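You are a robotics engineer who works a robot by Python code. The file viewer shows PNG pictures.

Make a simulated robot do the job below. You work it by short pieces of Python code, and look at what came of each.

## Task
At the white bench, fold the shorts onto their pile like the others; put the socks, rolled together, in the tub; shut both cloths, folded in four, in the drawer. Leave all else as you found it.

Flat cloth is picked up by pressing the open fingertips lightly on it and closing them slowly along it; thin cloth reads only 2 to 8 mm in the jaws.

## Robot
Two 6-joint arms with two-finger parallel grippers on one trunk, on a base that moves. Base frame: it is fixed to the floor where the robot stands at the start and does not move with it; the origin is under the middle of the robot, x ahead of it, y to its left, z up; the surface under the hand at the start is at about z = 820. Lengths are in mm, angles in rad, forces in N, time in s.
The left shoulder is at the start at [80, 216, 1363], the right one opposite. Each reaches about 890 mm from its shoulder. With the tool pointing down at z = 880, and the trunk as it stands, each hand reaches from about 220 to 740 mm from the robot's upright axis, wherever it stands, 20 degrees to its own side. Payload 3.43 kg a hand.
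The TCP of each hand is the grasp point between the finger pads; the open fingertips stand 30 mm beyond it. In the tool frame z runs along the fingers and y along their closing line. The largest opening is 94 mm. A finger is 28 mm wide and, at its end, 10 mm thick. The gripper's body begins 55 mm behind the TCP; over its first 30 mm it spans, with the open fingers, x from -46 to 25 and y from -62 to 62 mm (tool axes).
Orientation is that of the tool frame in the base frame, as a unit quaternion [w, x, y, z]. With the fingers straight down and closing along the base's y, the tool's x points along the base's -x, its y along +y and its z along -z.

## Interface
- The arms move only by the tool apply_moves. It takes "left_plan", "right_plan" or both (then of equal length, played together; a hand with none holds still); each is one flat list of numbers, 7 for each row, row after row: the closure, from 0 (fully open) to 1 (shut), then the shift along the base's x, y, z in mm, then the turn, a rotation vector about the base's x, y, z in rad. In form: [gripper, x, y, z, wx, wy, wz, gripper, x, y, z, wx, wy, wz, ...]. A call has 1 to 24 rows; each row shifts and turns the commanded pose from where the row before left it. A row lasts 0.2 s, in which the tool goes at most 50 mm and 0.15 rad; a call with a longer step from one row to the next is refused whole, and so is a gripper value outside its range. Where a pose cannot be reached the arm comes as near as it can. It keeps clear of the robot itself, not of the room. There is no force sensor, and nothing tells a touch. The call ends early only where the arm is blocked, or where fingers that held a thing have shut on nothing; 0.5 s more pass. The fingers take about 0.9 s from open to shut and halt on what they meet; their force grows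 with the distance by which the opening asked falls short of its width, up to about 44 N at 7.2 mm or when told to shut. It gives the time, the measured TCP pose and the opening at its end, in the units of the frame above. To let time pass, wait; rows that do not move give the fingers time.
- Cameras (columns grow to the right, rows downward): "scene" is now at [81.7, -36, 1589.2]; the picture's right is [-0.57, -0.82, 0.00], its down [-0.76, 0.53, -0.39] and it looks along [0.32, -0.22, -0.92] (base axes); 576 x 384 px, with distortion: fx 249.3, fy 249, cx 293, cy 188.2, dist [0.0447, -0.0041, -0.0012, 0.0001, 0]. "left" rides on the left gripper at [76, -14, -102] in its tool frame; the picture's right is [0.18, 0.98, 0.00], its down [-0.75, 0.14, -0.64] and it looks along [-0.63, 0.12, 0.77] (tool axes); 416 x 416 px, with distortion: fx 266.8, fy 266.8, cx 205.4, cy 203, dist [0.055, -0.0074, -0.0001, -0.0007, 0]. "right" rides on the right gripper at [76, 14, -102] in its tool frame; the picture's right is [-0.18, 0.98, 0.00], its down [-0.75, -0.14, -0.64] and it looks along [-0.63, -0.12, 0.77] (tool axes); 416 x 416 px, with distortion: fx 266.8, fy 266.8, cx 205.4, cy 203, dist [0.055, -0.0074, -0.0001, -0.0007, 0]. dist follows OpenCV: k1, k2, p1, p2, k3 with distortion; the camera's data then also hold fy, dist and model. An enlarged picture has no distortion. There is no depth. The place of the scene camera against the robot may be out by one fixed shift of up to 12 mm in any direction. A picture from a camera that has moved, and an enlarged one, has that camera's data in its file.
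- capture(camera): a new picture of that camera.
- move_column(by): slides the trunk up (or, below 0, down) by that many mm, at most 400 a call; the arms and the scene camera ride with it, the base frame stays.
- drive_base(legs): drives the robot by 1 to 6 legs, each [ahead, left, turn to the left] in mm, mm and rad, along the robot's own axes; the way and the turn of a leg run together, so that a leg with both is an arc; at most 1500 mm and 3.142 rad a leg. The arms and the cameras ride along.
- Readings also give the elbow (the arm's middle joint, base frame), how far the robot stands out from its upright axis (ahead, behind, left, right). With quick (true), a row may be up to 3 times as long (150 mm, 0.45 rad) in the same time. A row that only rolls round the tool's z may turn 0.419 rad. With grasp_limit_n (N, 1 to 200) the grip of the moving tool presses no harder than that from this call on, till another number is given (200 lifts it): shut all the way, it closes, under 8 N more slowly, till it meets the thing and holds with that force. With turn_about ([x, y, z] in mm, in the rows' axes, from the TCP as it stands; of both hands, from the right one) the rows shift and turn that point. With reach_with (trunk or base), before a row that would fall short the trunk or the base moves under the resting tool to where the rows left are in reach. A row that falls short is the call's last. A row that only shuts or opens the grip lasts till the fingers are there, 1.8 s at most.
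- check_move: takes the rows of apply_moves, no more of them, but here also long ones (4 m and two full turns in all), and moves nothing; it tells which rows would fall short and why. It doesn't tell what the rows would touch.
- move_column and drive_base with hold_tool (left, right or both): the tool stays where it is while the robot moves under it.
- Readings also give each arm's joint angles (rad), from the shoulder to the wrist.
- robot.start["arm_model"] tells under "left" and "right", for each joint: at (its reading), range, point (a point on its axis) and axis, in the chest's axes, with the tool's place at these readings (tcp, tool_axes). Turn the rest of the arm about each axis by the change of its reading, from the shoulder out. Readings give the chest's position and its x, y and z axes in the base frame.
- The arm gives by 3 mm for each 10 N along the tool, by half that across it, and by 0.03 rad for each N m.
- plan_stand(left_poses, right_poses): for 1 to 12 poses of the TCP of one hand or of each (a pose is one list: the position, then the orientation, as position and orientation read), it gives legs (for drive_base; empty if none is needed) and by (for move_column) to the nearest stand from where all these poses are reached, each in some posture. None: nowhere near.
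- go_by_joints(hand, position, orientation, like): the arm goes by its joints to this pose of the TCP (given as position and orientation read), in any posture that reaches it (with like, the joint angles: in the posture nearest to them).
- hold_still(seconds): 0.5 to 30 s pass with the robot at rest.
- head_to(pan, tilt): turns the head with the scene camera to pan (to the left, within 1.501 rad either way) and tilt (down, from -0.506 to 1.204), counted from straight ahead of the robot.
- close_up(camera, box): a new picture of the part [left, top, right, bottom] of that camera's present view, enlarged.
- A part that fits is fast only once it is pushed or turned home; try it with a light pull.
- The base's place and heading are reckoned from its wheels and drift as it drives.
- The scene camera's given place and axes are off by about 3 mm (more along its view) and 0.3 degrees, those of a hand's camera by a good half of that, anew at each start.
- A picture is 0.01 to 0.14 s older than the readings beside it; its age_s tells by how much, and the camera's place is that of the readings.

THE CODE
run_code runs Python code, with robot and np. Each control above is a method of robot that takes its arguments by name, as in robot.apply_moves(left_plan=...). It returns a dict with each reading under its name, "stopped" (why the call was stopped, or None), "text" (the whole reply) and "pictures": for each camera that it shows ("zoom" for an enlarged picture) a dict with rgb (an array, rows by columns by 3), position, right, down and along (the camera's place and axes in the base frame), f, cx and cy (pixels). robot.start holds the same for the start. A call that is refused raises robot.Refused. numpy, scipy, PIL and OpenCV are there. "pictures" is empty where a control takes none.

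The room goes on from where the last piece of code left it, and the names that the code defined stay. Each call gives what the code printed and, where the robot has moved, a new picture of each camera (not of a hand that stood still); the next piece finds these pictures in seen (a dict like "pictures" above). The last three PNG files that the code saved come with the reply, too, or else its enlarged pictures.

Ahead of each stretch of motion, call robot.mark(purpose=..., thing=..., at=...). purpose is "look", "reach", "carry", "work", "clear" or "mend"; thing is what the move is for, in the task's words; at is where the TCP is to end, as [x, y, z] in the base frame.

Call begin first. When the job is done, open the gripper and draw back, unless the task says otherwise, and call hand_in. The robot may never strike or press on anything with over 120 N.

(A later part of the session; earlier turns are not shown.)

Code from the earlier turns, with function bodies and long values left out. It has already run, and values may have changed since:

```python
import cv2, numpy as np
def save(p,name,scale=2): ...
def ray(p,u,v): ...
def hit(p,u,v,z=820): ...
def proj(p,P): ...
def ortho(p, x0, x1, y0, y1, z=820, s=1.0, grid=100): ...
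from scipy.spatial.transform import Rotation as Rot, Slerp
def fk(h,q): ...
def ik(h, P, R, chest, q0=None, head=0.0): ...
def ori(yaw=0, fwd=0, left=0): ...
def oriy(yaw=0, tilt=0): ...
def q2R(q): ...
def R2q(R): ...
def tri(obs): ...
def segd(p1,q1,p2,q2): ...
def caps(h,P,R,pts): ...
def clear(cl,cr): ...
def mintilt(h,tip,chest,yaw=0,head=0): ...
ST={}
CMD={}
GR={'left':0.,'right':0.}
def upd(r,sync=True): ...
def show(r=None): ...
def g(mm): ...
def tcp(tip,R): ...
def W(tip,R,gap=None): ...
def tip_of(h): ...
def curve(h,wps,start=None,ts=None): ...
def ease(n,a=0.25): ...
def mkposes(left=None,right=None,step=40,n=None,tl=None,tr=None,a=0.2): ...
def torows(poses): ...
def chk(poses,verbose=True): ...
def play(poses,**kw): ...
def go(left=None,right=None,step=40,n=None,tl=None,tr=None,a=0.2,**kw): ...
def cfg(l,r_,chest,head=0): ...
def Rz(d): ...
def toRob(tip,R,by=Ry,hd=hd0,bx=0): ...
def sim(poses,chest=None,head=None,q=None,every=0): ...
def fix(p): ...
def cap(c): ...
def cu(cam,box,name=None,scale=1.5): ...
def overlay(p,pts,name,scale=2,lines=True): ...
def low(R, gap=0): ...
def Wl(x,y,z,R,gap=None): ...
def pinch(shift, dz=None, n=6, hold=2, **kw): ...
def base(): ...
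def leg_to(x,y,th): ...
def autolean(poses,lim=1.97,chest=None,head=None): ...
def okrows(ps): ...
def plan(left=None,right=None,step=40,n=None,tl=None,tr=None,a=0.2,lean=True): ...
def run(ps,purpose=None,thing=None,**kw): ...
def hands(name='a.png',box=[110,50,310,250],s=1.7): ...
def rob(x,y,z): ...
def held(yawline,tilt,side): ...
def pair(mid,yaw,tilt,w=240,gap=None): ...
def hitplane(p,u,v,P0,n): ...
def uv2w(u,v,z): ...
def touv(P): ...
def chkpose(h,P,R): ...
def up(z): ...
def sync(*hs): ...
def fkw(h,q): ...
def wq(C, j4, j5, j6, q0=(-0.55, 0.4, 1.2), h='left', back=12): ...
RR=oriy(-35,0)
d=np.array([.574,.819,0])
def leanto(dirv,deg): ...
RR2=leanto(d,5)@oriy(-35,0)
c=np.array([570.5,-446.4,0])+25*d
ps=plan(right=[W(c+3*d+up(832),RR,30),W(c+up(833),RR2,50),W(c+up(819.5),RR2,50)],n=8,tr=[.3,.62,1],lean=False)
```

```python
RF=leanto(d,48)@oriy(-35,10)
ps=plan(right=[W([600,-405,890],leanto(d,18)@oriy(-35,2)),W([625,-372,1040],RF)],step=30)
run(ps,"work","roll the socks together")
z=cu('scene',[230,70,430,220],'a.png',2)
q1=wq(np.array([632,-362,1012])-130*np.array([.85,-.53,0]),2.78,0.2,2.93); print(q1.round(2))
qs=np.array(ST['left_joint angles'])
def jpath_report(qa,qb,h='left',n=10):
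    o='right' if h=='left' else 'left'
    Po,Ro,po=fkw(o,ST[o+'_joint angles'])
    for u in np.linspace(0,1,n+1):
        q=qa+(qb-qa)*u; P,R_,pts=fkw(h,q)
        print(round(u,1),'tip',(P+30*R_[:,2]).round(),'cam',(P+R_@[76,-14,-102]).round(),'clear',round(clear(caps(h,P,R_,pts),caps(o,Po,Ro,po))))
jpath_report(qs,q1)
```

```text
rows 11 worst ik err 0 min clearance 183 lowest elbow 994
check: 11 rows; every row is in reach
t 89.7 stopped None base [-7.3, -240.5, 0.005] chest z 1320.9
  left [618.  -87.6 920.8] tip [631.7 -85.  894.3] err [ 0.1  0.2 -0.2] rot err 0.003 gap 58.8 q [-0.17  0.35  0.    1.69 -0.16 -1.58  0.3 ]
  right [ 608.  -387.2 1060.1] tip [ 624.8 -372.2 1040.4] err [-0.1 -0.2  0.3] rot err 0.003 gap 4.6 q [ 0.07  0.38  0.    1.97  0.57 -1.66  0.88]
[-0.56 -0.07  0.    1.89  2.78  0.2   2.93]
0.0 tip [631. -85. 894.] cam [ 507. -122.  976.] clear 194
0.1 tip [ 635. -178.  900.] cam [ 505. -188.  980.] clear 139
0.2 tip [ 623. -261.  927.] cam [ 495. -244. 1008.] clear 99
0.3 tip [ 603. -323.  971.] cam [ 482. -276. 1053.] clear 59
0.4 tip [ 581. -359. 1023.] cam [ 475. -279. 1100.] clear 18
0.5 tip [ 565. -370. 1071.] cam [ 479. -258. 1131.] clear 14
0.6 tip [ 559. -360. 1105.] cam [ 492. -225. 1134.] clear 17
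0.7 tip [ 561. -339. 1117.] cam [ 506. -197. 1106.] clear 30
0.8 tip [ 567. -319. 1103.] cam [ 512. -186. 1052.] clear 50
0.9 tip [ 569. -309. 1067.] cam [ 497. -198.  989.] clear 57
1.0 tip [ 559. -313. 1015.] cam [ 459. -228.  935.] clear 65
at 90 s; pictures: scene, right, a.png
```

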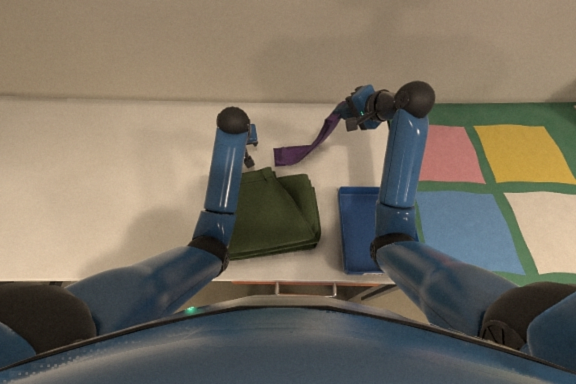

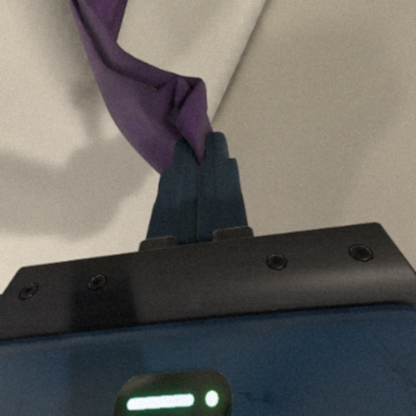

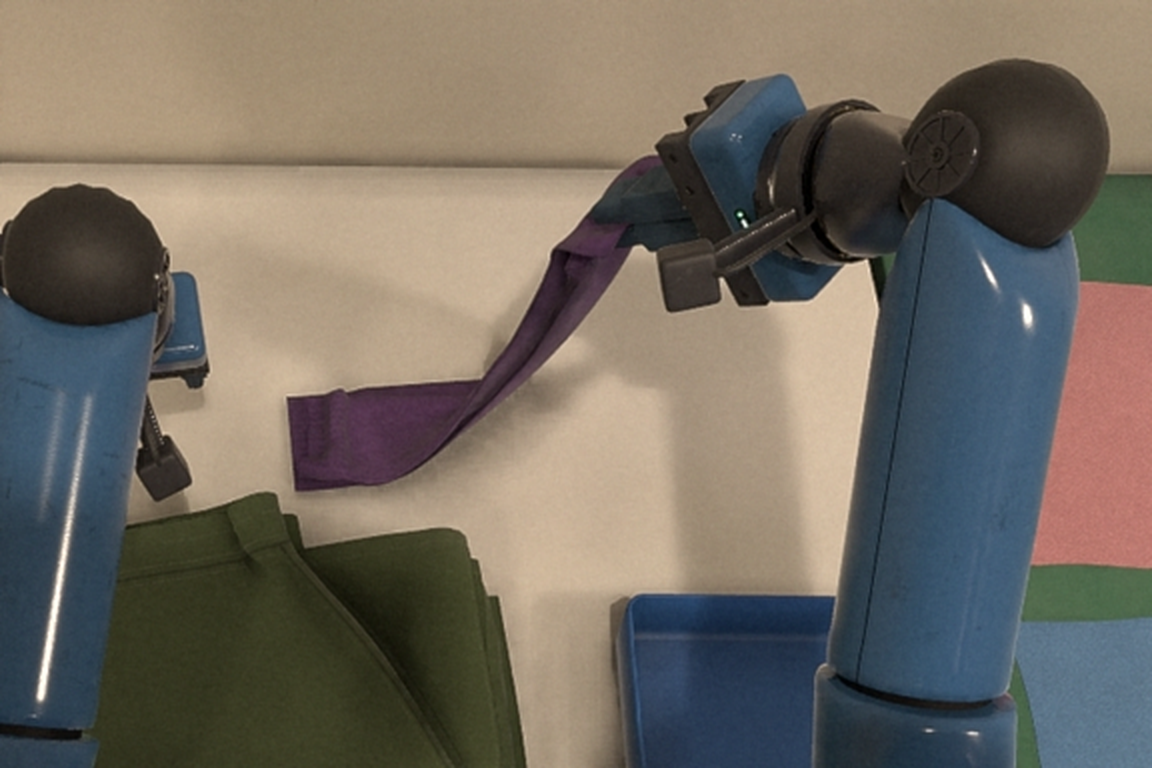

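```python
for Cp in([510,-240,1020],[490,-250,1020]):
    q1=wq(Cp,2.78,0.2,2.93); print(q1.round(2)); jpath_report(qs,q1)
```

```text
[-0.48 -0.16  0.    2.    2.78  0.2   2.93]
0.0 tip [631. -85. 894.] cam [ 507. -122.  976.] clear 194
0.1 tip [ 633. -173.  899.] cam [ 503. -184.  979.] clear 144
0.2 tip [ 621. -251.  926.] cam [ 492. -235. 1007.] clear 109
0.3 tip [ 600. -308.  970.] cam [ 478. -263. 1052.] clear 70
0.4 tip [ 578. -339. 1022.] cam [ 470. -262. 1098.] clear 31
0.5 tip [ 562. -344. 1071.] cam [ 471. -236. 1130.] clear 35
0.6 tip [ 554. -328. 1106.] cam [ 480. -197. 1134.] clear 36
0.7 tip [ 554. -302. 1119.] cam [ 492. -163. 1107.] clear 53
0.8 tip [ 558. -275. 1107.] cam [ 495. -146. 1055.] clear 79
0.9 tip [ 559. -258. 1073.] cam [ 480. -153.  994.] clear 104
1.0 tip [ 549. -256. 1023.] cam [ 444. -181.  941.] clear 112
[-0.51 -0.2   0.    2.03  2.78  0.2   2.93]
0.0 tip [631. -85. 894.] cam [ 507. -122.  976.] clear 194
0.1 tip [ 632. -175.  898.] cam [ 502. -185.  978.] clear 143
0.2 tip [ 617. -254.  925.] cam [ 488. -238. 1006.] clear 107
0.3 tip [ 593. -313.  969.] cam [ 472. -267. 1050.] clear 70
0.4 tip [ 568. -345. 1021.] cam [ 461. -267. 1097.] clear 35
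0.5 tip [ 549. -351. 1069.] cam [ 461. -241. 1128.] clear 38
0.6 tip [ 539. -336. 1104.] cam [ 469. -204. 1133.] clear 23
0.7 tip [ 538. -311. 1117.] cam [ 480. -170. 1106.] clear 38
0.8 tip [ 541. -285. 1106.] cam [ 481. -154. 1054.] clear 64
0.9 tip [ 540. -269. 1072.] cam [ 465. -162.  994.] clear 89
1.0 tip [ 528. -268. 1023.] cam [ 426. -188.  942.] clear 115
at 90 s; pictures: none, as the robot has not moved
```

```python
def smooth(u): u=np.clip(u,0,1); return u*u*(3-2*u)
def jposes(h,qs_,gaps=None):
    # FK poses, corrected so that the present joints give the present pose
    P0,R0m,_=fkw(h,ST[h+'_joint angles']); dP=np.array(ST[h+'_position'])-P0
    out=[]
    for i,q in enumerate(qs_):
        P,R_,_=fkw(h,q); out.append((P+dP,R_,GR[h] if gaps is None else g(gaps[i])))
    return {h:out}
sync('left')
qa=np.array(ST['left_joint angles']); qb=wq([520,-215,1020],0.0,0.22,1.5)
n=17; Q=[qa+(qb-qa)*u for u in ease(n,0.15)]
jpath_report(qa,qb,n=5)
ps=jposes('left',Q); rows=torows(ps)['left']; print(np.linalg.norm(rows[:,1:4],axis=1).max(),np.linalg.norm(rows[:,4:],axis=1).max())
c=chk(ps); print(qb.round(2))
if 'every row' in c['text'] and okrows(ps):
    robot.mark(purpose="reach",thing="the hanging socks' toes",at=[642,-368,1012]); play(ps); show()
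```

```text
0.0 tip [631. -85. 894.] cam [ 507. -122.  976.] clear 194
0.2 tip [ 656. -126.  897.] cam [ 516. -161.  947.] clear 169
0.4 tip [ 662. -166.  916.] cam [ 514. -200.  939.] clear 148
0.6 tip [ 647. -201.  949.] cam [ 497. -232.  949.] clear 141
0.8 tip [ 611. -223.  990.] cam [ 462. -251.  971.] clear 130
1.0 tip [ 557. -230. 1034.] cam [ 410. -253.  999.] clear 129
20.953798595193692 0.14008373279006536
check: 17 rows; every row is in reach
[-0.39 -0.15  0.    1.83  0.    0.22  1.5 ]
t 96.0 stopped None base [-7.3, -240.5, 0.005] chest z 1320.9
  left [ 530.4 -219.2 1024.7] tip [ 556.7 -229.8 1034.6] err [-0.4 -0.1  1. ] rot err 0.006 gap 58.8 q [-0.4  -0.15  0.    1.84  0.04  0.22  1.46]
  right [ 607.9 -387.2 1059.6] tip [ 624.7 -372.2 1039.8] err [-0.2 -0.2 -0.2] rot err 0.003 gap 4.6 q [ 0.07  0.38  0.    1.97  0.57 -1.66  0.88]
at 96 s; pictures: scene, left
```

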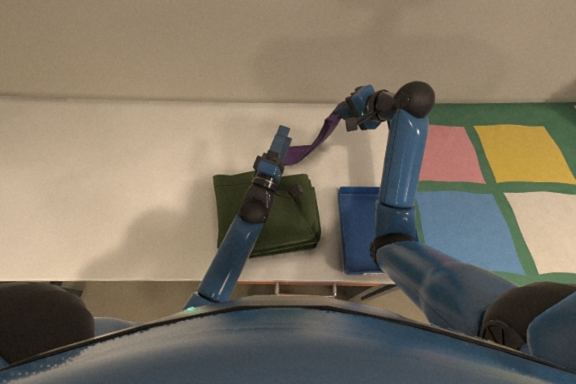

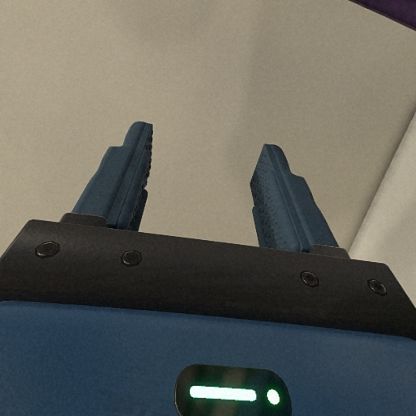

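```python
def coneq(C0,C1,a0,a1,us,h='left'):
    Q=[]; q0=np.array(ST[h+'_joint angles'])[[0,1,3]]
    for u in us:
        a=np.array(a0)+(np.array(a1)-a0)*u; C=np.array(C0)+(np.array(C1)-C0)*u
        q=wq(C,*a,q0=q0); q0=q[[0,1,3]]; Q.append(q)
    return Q
def curC(h='left',back=12):
    P,R_,_=fkw(h,ST[h+'_joint angles']); return P-back*R_[:,2]
sync('left'); qa=np.array(ST['left_joint angles'])
Q=coneq(curC(),[518,-287,1012],qa[4:],[2.76,0.22,2.92],ease(20,0.15))
ps=jposes('left',Q,np.linspace(58,60,20)); rows=torows(ps)['left']; print(np.linalg.norm(rows[:,1:4],axis=1).max(),np.linalg.norm(rows[:,4:],axis=1).max())
sim(ps); c=chk(ps)
if 'every row' in c['text']:
    play(ps,quick=True); show()
    z=cu('scene',[230,70,430,220],'a.png',2)
```

```text
4.583134527323429 0.24943630262288902
rows 20 worst ik err 0 min clearance 72 lowest elbow 957
check: 20 rows; every row is in reach
t 100.9 stopped None base [-7.3, -240.5, 0.005] chest z 1320.9
  left [ 528.6 -292.7 1012.3] tip [ 555.4 -306.2 1013.7] err [-0.3 -0.   0.1] rot err 0.007 gap 58.8 q [-0.56 -0.08  0.    1.92  2.76  0.23  2.92]
  right [ 607.9 -387.3 1059.6] tip [ 624.7 -372.3 1039.8] err [-0.2 -0.3 -0.2] rot err 0.003 gap 4.6 q [ 0.07  0.38  0.    1.97  0.57 -1.66  0.88]
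at 101 s; pictures: scene, left, a.png
```

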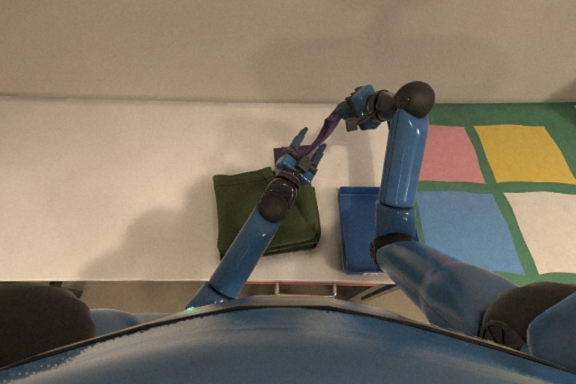

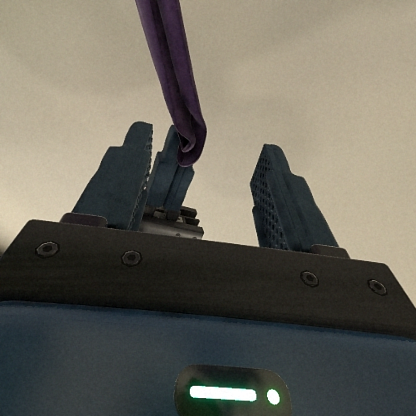

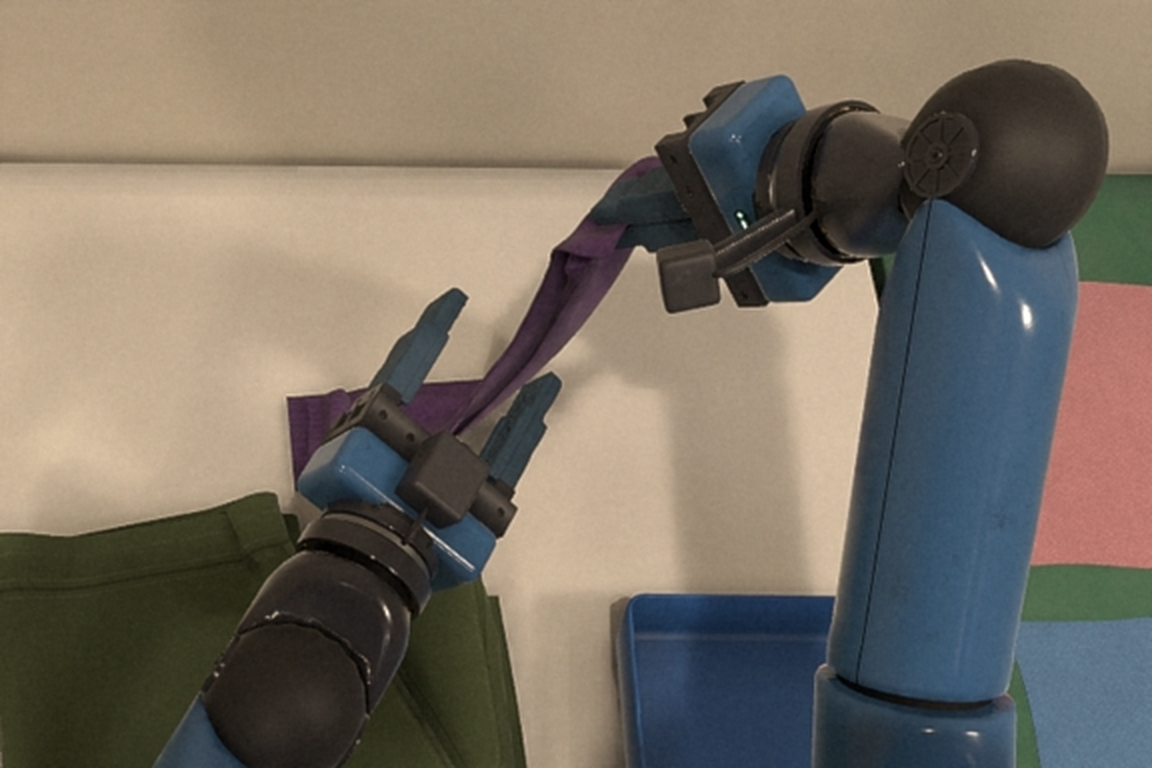

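```python
zl=cu('left',[120,0,280,200],'a.png',2); zr=cu('right',[50,0,270,220],'b.png',2)
L=cap('left'); R=cap('right')
X,e=tri([(L,203,130),(R,204,78),(z,552/2,252/2)]); print(X.round(),np.round(e,1))
P,R_=CMD['left']; print('in W tool frame',(R_.T@(X-P)).round(),'F tip',(R_.T@(tip_of('right')-P)).round())
print(R_.round(2))
```

```text
[ 607. -339. 1029.] [1.4 3.3 2.3]
in W tool frame [-13.   1.  91.] F tip [-33. -11. 123.]
[[ 0.29  0.35  0.89]
 [ 0.48  0.75 -0.45]
 [-0.83  0.56  0.05]]
at 104 s; pictures: a.png, b.png
```

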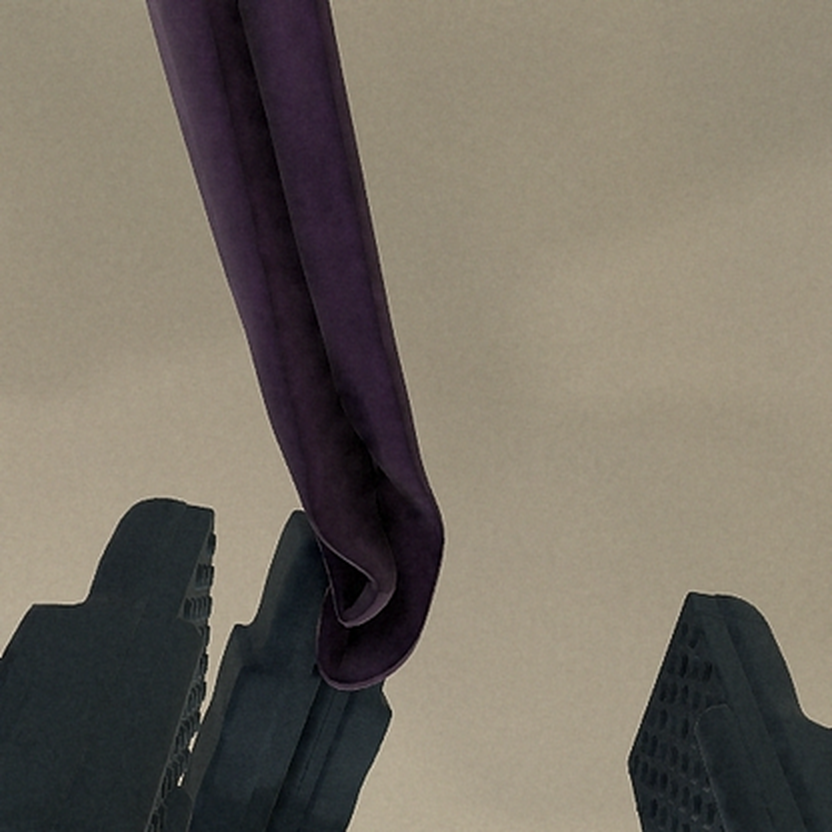

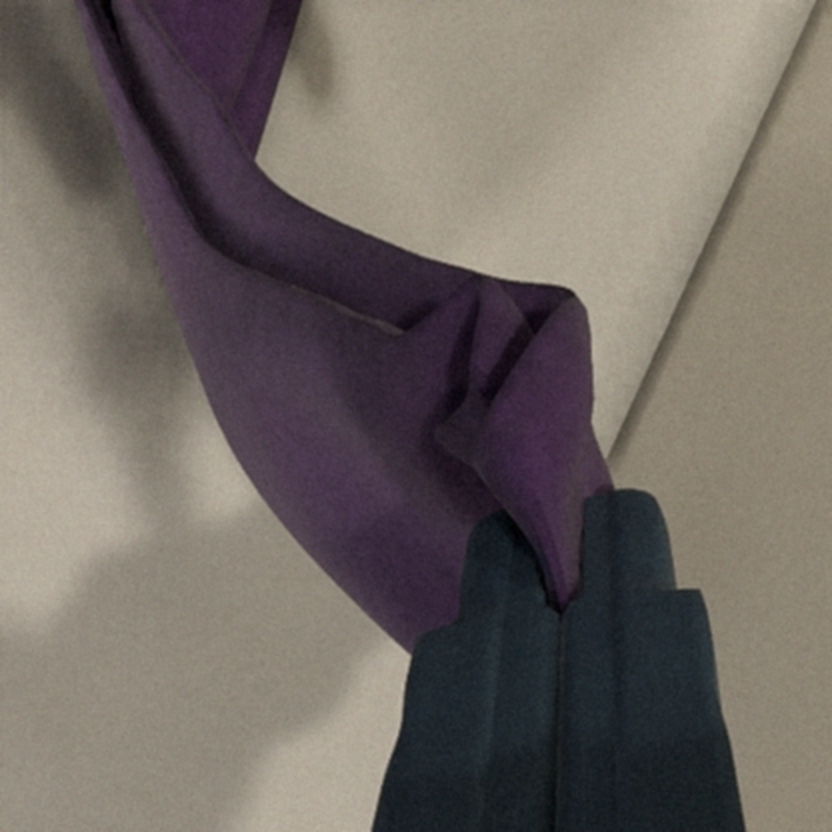

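```python
sync('left'); qa=np.array(ST['left_joint angles']); P,R_=CMD['left']
C0=curC(); C1=C0+R_@np.array([-7,-10,124])
Q=coneq(C0,C1,qa[4:],[2.76,0.22,2.92],ease(7,0.25))
ps=jposes('left',Q); Pn,Rn,_=ps['left'][-1]
print('F tip in W frame',(Rn.T@(tip_of('right')-Pn)).round(),'edge',(Rn.T@(X-Pn)).round(),'F cam',(Rn.T@(CMD['right'][0]+CMD['right'][1]@[76,14,-102]-Pn)).round())
print('F finger corners',[(Rn.T@(CMD['right'][0]+CMD['right'][1]@[sx*14,sy*13,30]-Pn)).round() for sx in(1,-1) for sy in(1,-1)])
sim(ps); c=chk(ps)
```

```text
F tip in W frame [-27.  -0.  -2.] edge [ -6.  11. -33.] F cam [-137.   -2. -107.]
F finger corners [array([-27.,  15., -14.]), array([-20., -11., -16.]), array([-33.,  10.,  13.]), array([-27., -15.,  10.])]
rows 7 worst ik err 0 min clearance -2 lowest elbow 957
check: 7 rows; every row is in reach
at 107 s; pictures: scene
```

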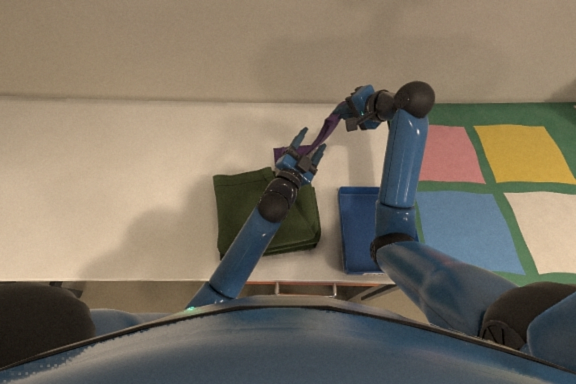

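```python
play(ps); show()
hands('a.png',[60,0,360,300]); z=cu('scene',[270,70,400,170],'b.png',2)
```

```text
t 110.9 stopped None base [-7.3, -240.5, 0.005] chest z 1320.9
  left [ 633.8 -359.1 1017.4] tip [ 660.5 -372.8 1018. ] err [ 0.1  0.3 -0.6] rot err 0.003 gap 58.8 q [-0.56  0.26  0.    1.53  2.77  0.21  2.92]
  right [ 607.9 -387.3 1059.5] tip [ 624.7 -372.3 1039.7] err [-0.2 -0.3 -0.3] rot err 0.003 gap 4.6 q [ 0.07  0.38  0.    1.97  0.57 -1.66  0.88]
at 112 s; pictures: scene, left, a.png, b.png
```

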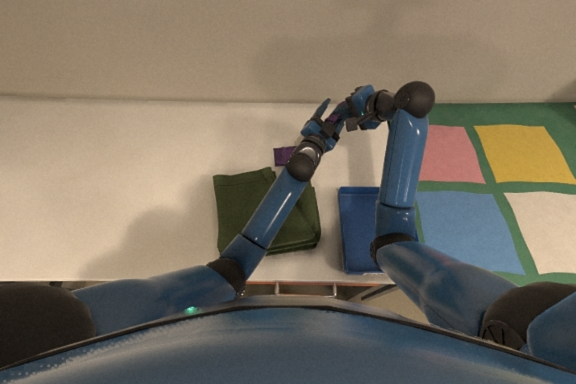

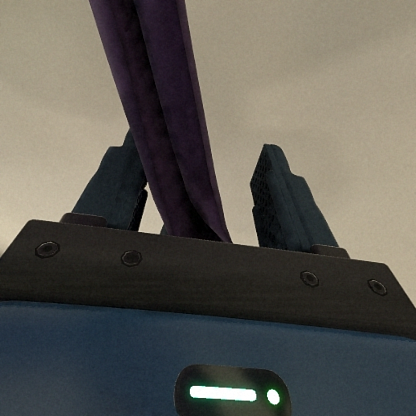

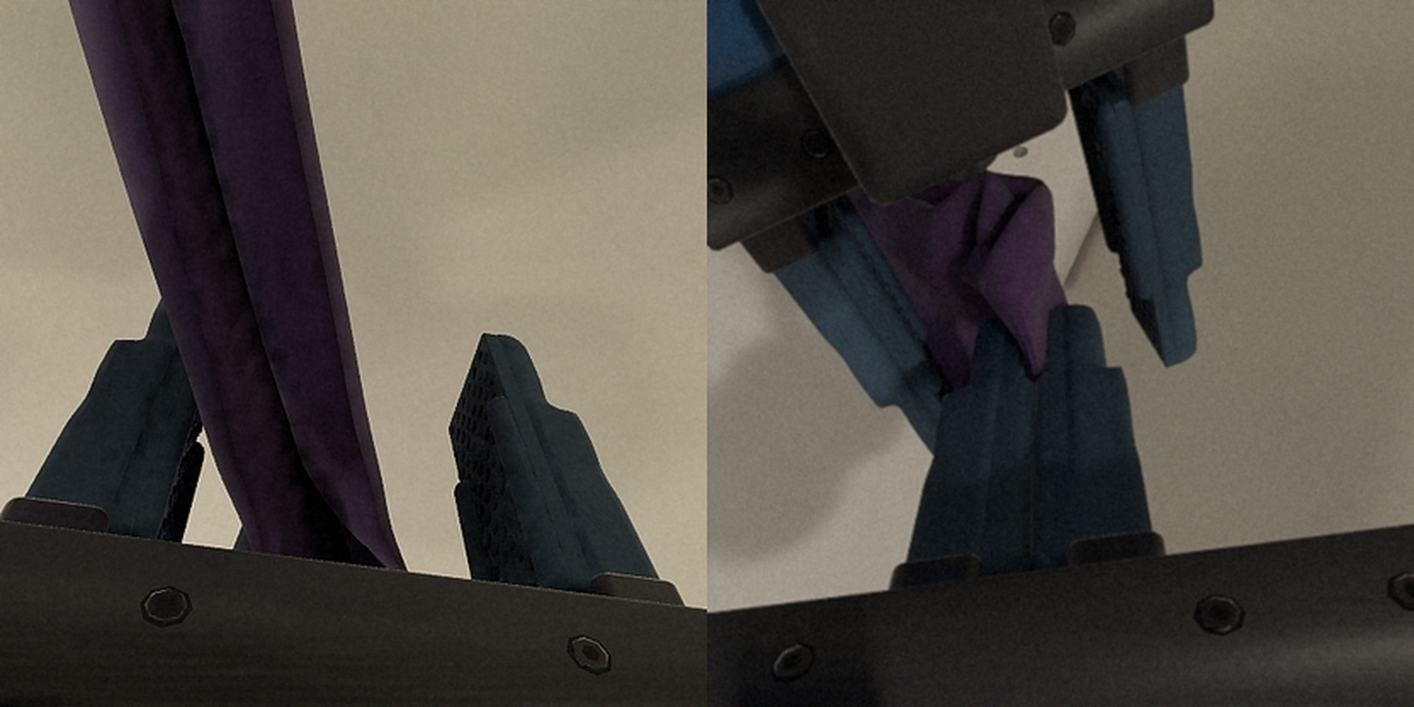

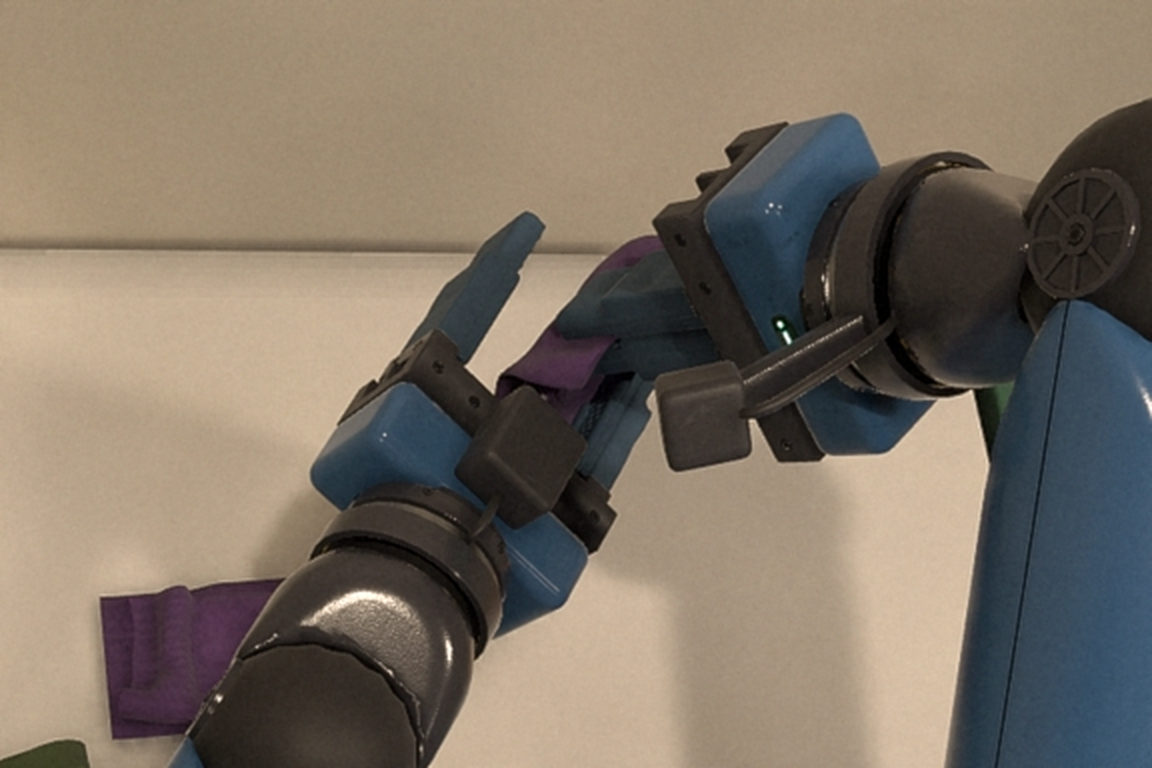

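```python
sync()
P,R_=CMD['left']
robot.mark(purpose="work",thing="roll the socks together",at=[round(x) for x in P])
play({'left':[(P,R_,1.0)]}); show()
RFc=CMD['right'][1]; t0=tip_of('right')
ps=plan(right=[W(t0-4*RFc[:,2]+up(3),RFc,22),W(t0-40*RFc[:,2]+up(4),RFc,34),W([600,-500,1085],leanto(d,52)@oriy(-20,14),60)],n=10,tr=[.25,.48,1])
run(ps,"clear","the socks' toes")
hands('a.png',[60,0,360,300]); z=cu('scene',[270,70,400,170],'b.png',2)
```

```text
t 112.9 stopped None base [-7.3, -240.5, 0.005] chest z 1320.9
  left [ 633.4 -358.8 1017.8] tip [ 660.1 -372.5 1018.4] err [-0.4  0.3  0.4] rot err 0.003 gap 8.8 q [-0.56  0.26  0.    1.53  2.78  0.22  2.91]
  right [ 607.6 -387.6 1059.3] tip [ 624.4 -372.6 1039.5] err [-0.3 -0.3 -0.2] rot err 0.003 gap 4.6 q [ 0.07  0.38  0.    1.97  0.56 -1.66  0.88]
rows 10 worst ik err 0 min clearance -1 lowest elbow 980
check: 10 rows; every row is in reach
t 115.7 stopped None base [-7.3, -240.5, 0.005] chest z 1320.9
  left [ 633.5 -358.7 1017.6] tip [ 660.2 -372.4 1018.2] err [-0.3  0.4  0.2] rot err 0.003 gap 8.6 q [-0.56  0.26  0.    1.53  2.78  0.22  2.91]
  right [ 580.6 -514.8 1101.6] tip [ 600.3 -499.1 1085.3] err [0.2 0.9 0.2] rot err 0.005 gap 58.8 q [ 0.41  0.38  0.    2.04  0.84 -1.72  0.52]
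at 117 s; pictures: scene, right, left, a.png, b.png
```

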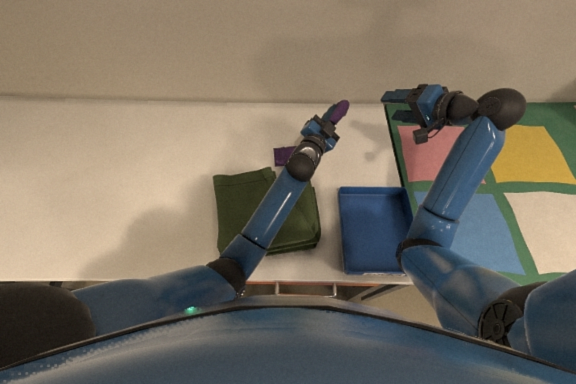

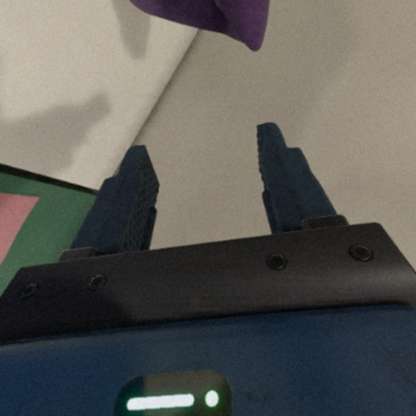

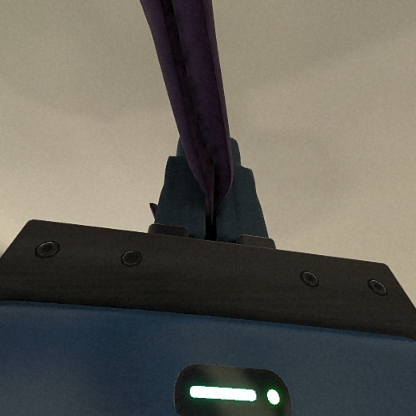

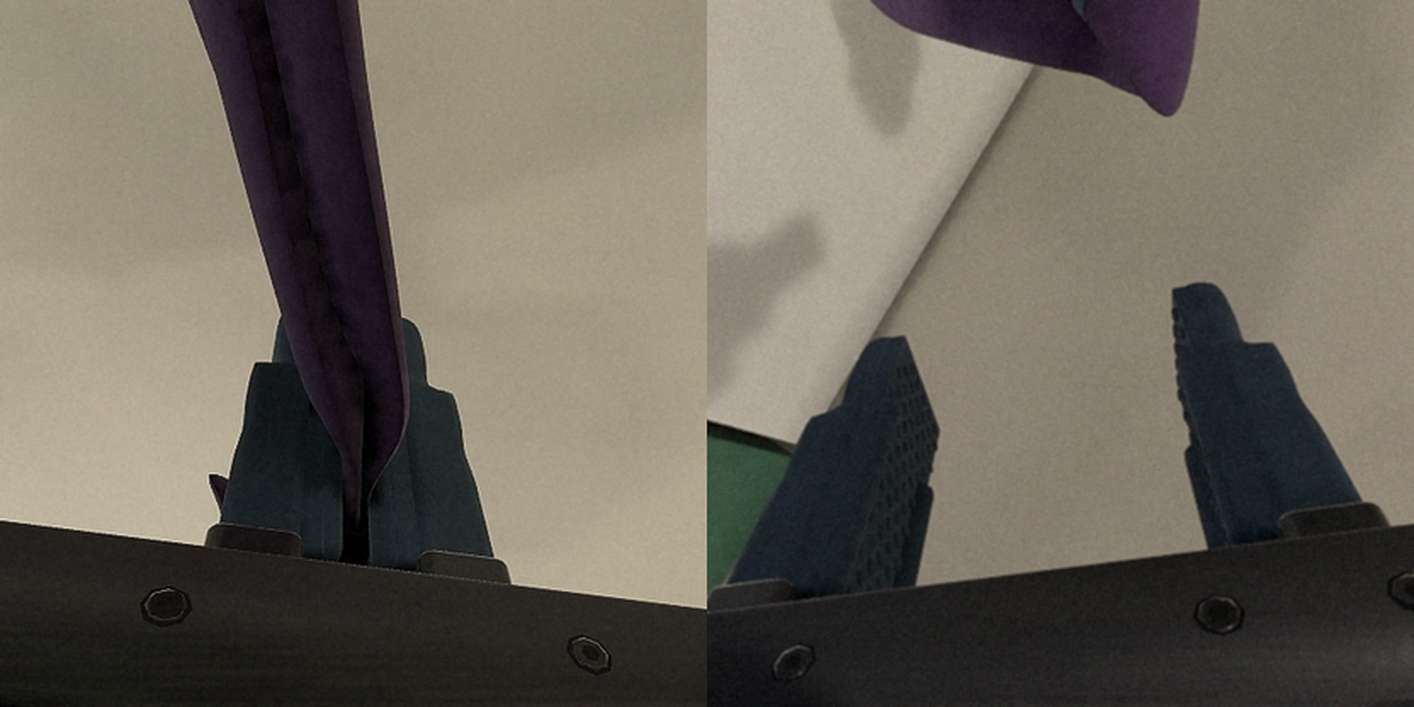

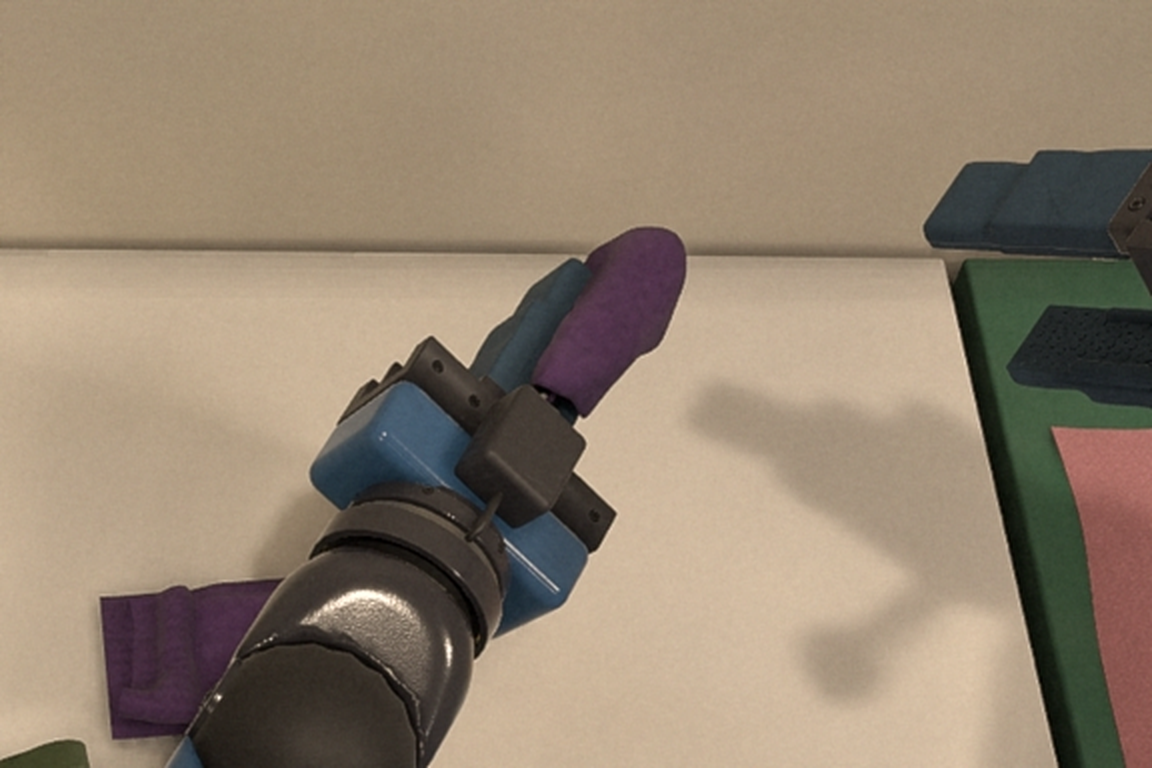

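```python
def frame(zv,xv):
    zv=np.array(zv,float); zv/=np.linalg.norm(zv); xv=np.array(xv,float); xv-=zv*(xv@zv); xv/=np.linalg.norm(xv)
    return np.stack([xv,np.cross(zv,xv),zv],1)
sync(); qa=np.array(ST['left_joint angles']); C0=curC(); print(C0.round())
n=19
Q=coneq(C0,C0+[0,0,-8],qa[4:],[0.85,0.2,0.9],ease(n,0.12))
ps=jposes('left',Q)
ps.update(mkposes(right=[W([575,-505,1062],frame([0.12,0.93,-0.33],[-1,0,0]),70)],n=n))
rows=torows(ps)['left']; print(np.linalg.norm(rows[:,4:],axis=1).max())
sim(ps); c=chk(ps)
if 'every row' in c['text']:
    robot.mark(purpose="work",thing="roll the socks together",at=[634,-359,1010])
    play(ps,quick=True); show()
    hands('a.png',[40,0,360,320]); z=cu('scene',[260,70,400,180],'b.png',2)
```

```text
[ 622. -354. 1016.]
0.23550455510345952
15 [0.0, 1.1] 120 [-0.59  0.27  1.39  1.07  0.2   1.12] [ 0.51  0.58  1.45  1.36 -2.01  0.29]
16 [0.0, 4.7] 113 [-0.58  0.27  1.39  0.96  0.2   1.  ] [ 0.51  0.59  1.43  1.38 -2.01  0.28]
17 [0.0, 6.9] 111 [-0.58  0.27  1.38  0.88  0.2   0.92] [ 0.51  0.59  1.41  1.39 -2.01  0.27]
18 [0.0, 7.6] 111 [-0.58  0.27  1.38  0.86  0.2   0.89] [ 0.51  0.59  1.41  1.39 -2.01  0.27]
rows 19 worst ik err 7.6 min clearance 98 lowest elbow 980
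check: 19 rows; right hand would fall short: row 18, 19 (row 18: joint 5 at its end (1 is at the shoulder); short by 3.0 mm and 0.035 rad; the last pose is in reach with the trunk moved by 50.0 mm; with reach_with the robot looks for a place from which the rows are in reach)
at 119 s; pictures: scene
```

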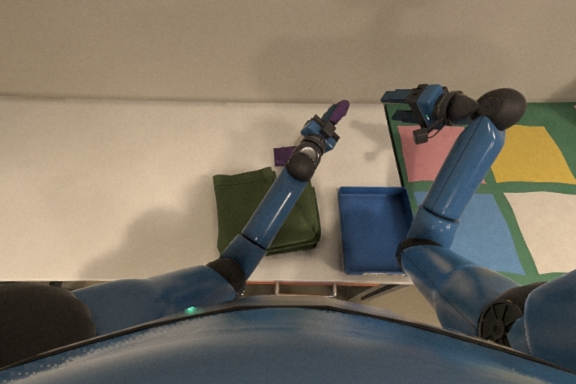

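```python
ps.update(mkposes(right=[W([548,-495,1055],frame([0.33,0.9,-0.28],[-1,0,0]),70)],n=n))
sim(ps); c=chk(ps)
if 'every row' in c['text']:
    robot.mark(purpose="work",thing="roll the socks together",at=[634,-359,1010])
    play(ps,quick=True); show()
    hands('a.png',[40,0,360,320]); z=cu('scene',[260,70,400,180],'b.png',2)
```

```text
rows 19 worst ik err 0 min clearance 89 lowest elbow 980
check: 19 rows; every row is in reach
t 125.6 stopped None base [-7.3, -240.5, 0.005] chest z 1320.9
  left [ 633.4 -358.8 1012.2] tip [ 660.2 -370.8 1018.5] err [-0.1 -0.8  0.3] rot err 0.004 gap 8.6 q [-0.58  0.27  0.    1.38  0.84  0.2   0.91]
  right [ 537.9 -522.9 1063.5] tip [ 547.8 -495.9 1055.1] err [-0.2 -0.9  0.1] rot err 0.002 gap 70.8 q [ 0.56  0.39  0.    1.69  1.41 -1.88  0.35]
at 126 s; pictures: scene, right, left, a.png, b.png
```

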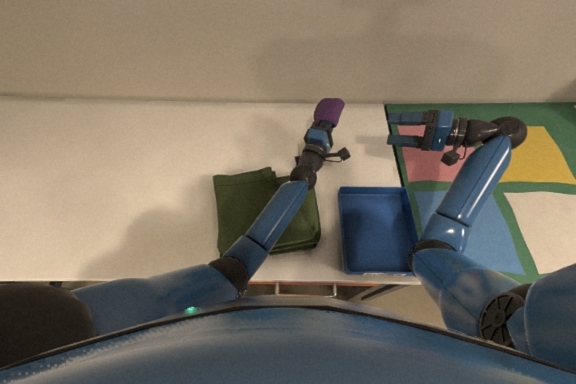

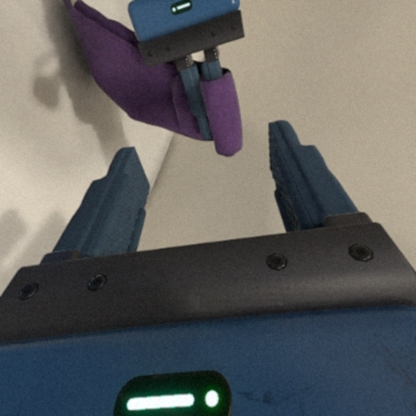

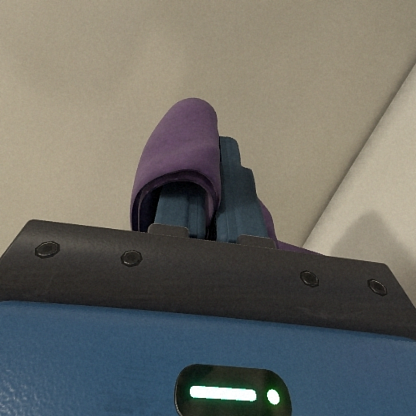

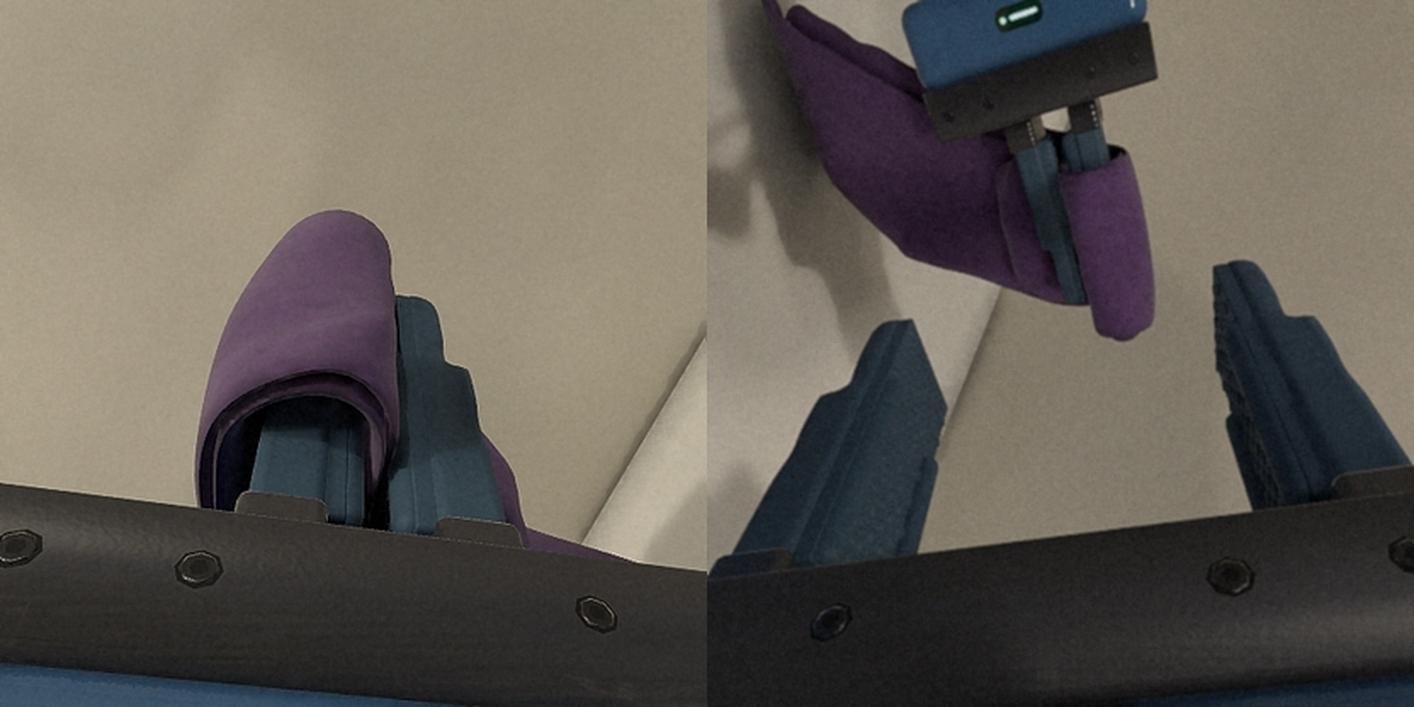

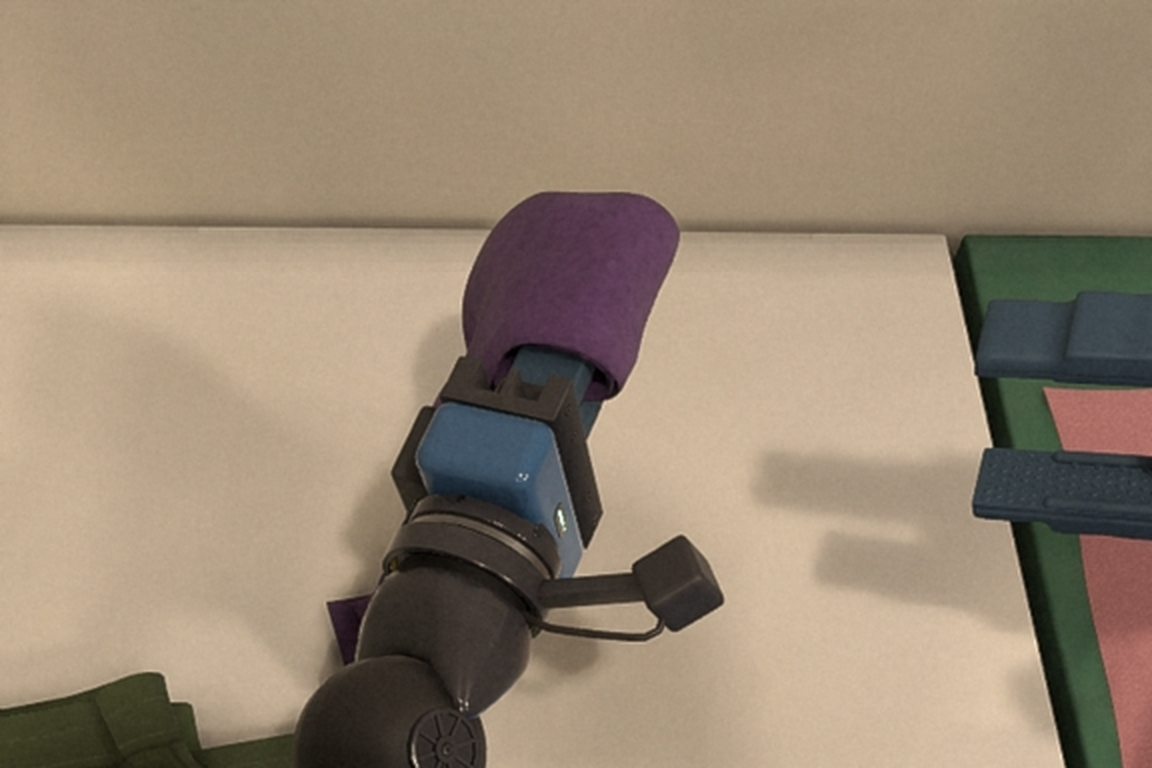

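```python
sync(); qa=np.array(ST['left_joint angles']); C0=curC()
n=19
Q=coneq(C0,C0+[8,12,-10],qa[4:],[-1.05,0.18,-1.1],ease(n,0.12))
ps=jposes('left',Q)
print('lowest cam',min((P+R_@[76,-14,-102])[2] for P,R_,_ in ps['left']))
sim(ps); c=chk(ps)
if 'every row' in c['text']:
    play(ps,quick=True); show()
    a=cu('left',[60,20,360,320]); b=cu('right',[60,0,280,220]); save(np.concatenate([a['rgb'],b['rgb']],1),'a.png',1.7); z=cu('scene',[260,70,400,180],'b.png',2)
```

```text
lowest cam 908.9465190528865
rows 19 worst ik err 0 min clearance 90 lowest elbow 982
check: 19 rows; every row is in reach
t 132.8 stopped None base [-7.3, -240.5, 0.005] chest z 1320.9
  left [ 641.  -348.8 1001.9] tip [ 665.1 -366.  1006.9] err [0.7 0.1 0.3] rot err 0.003 gap 8.6 q [-0.46  0.27  0.    1.37 -1.03  0.19 -1.12]
  right [ 538.  -522.8 1063.5] tip [ 548.  -495.8 1055. ] err [0.1 0.1 0. ] rot err 0.003 gap 70.8 q [ 0.56  0.39  0.    1.69  1.41 -1.88  0.35]
at 133 s; pictures: scene, left, a.png, b.png
```

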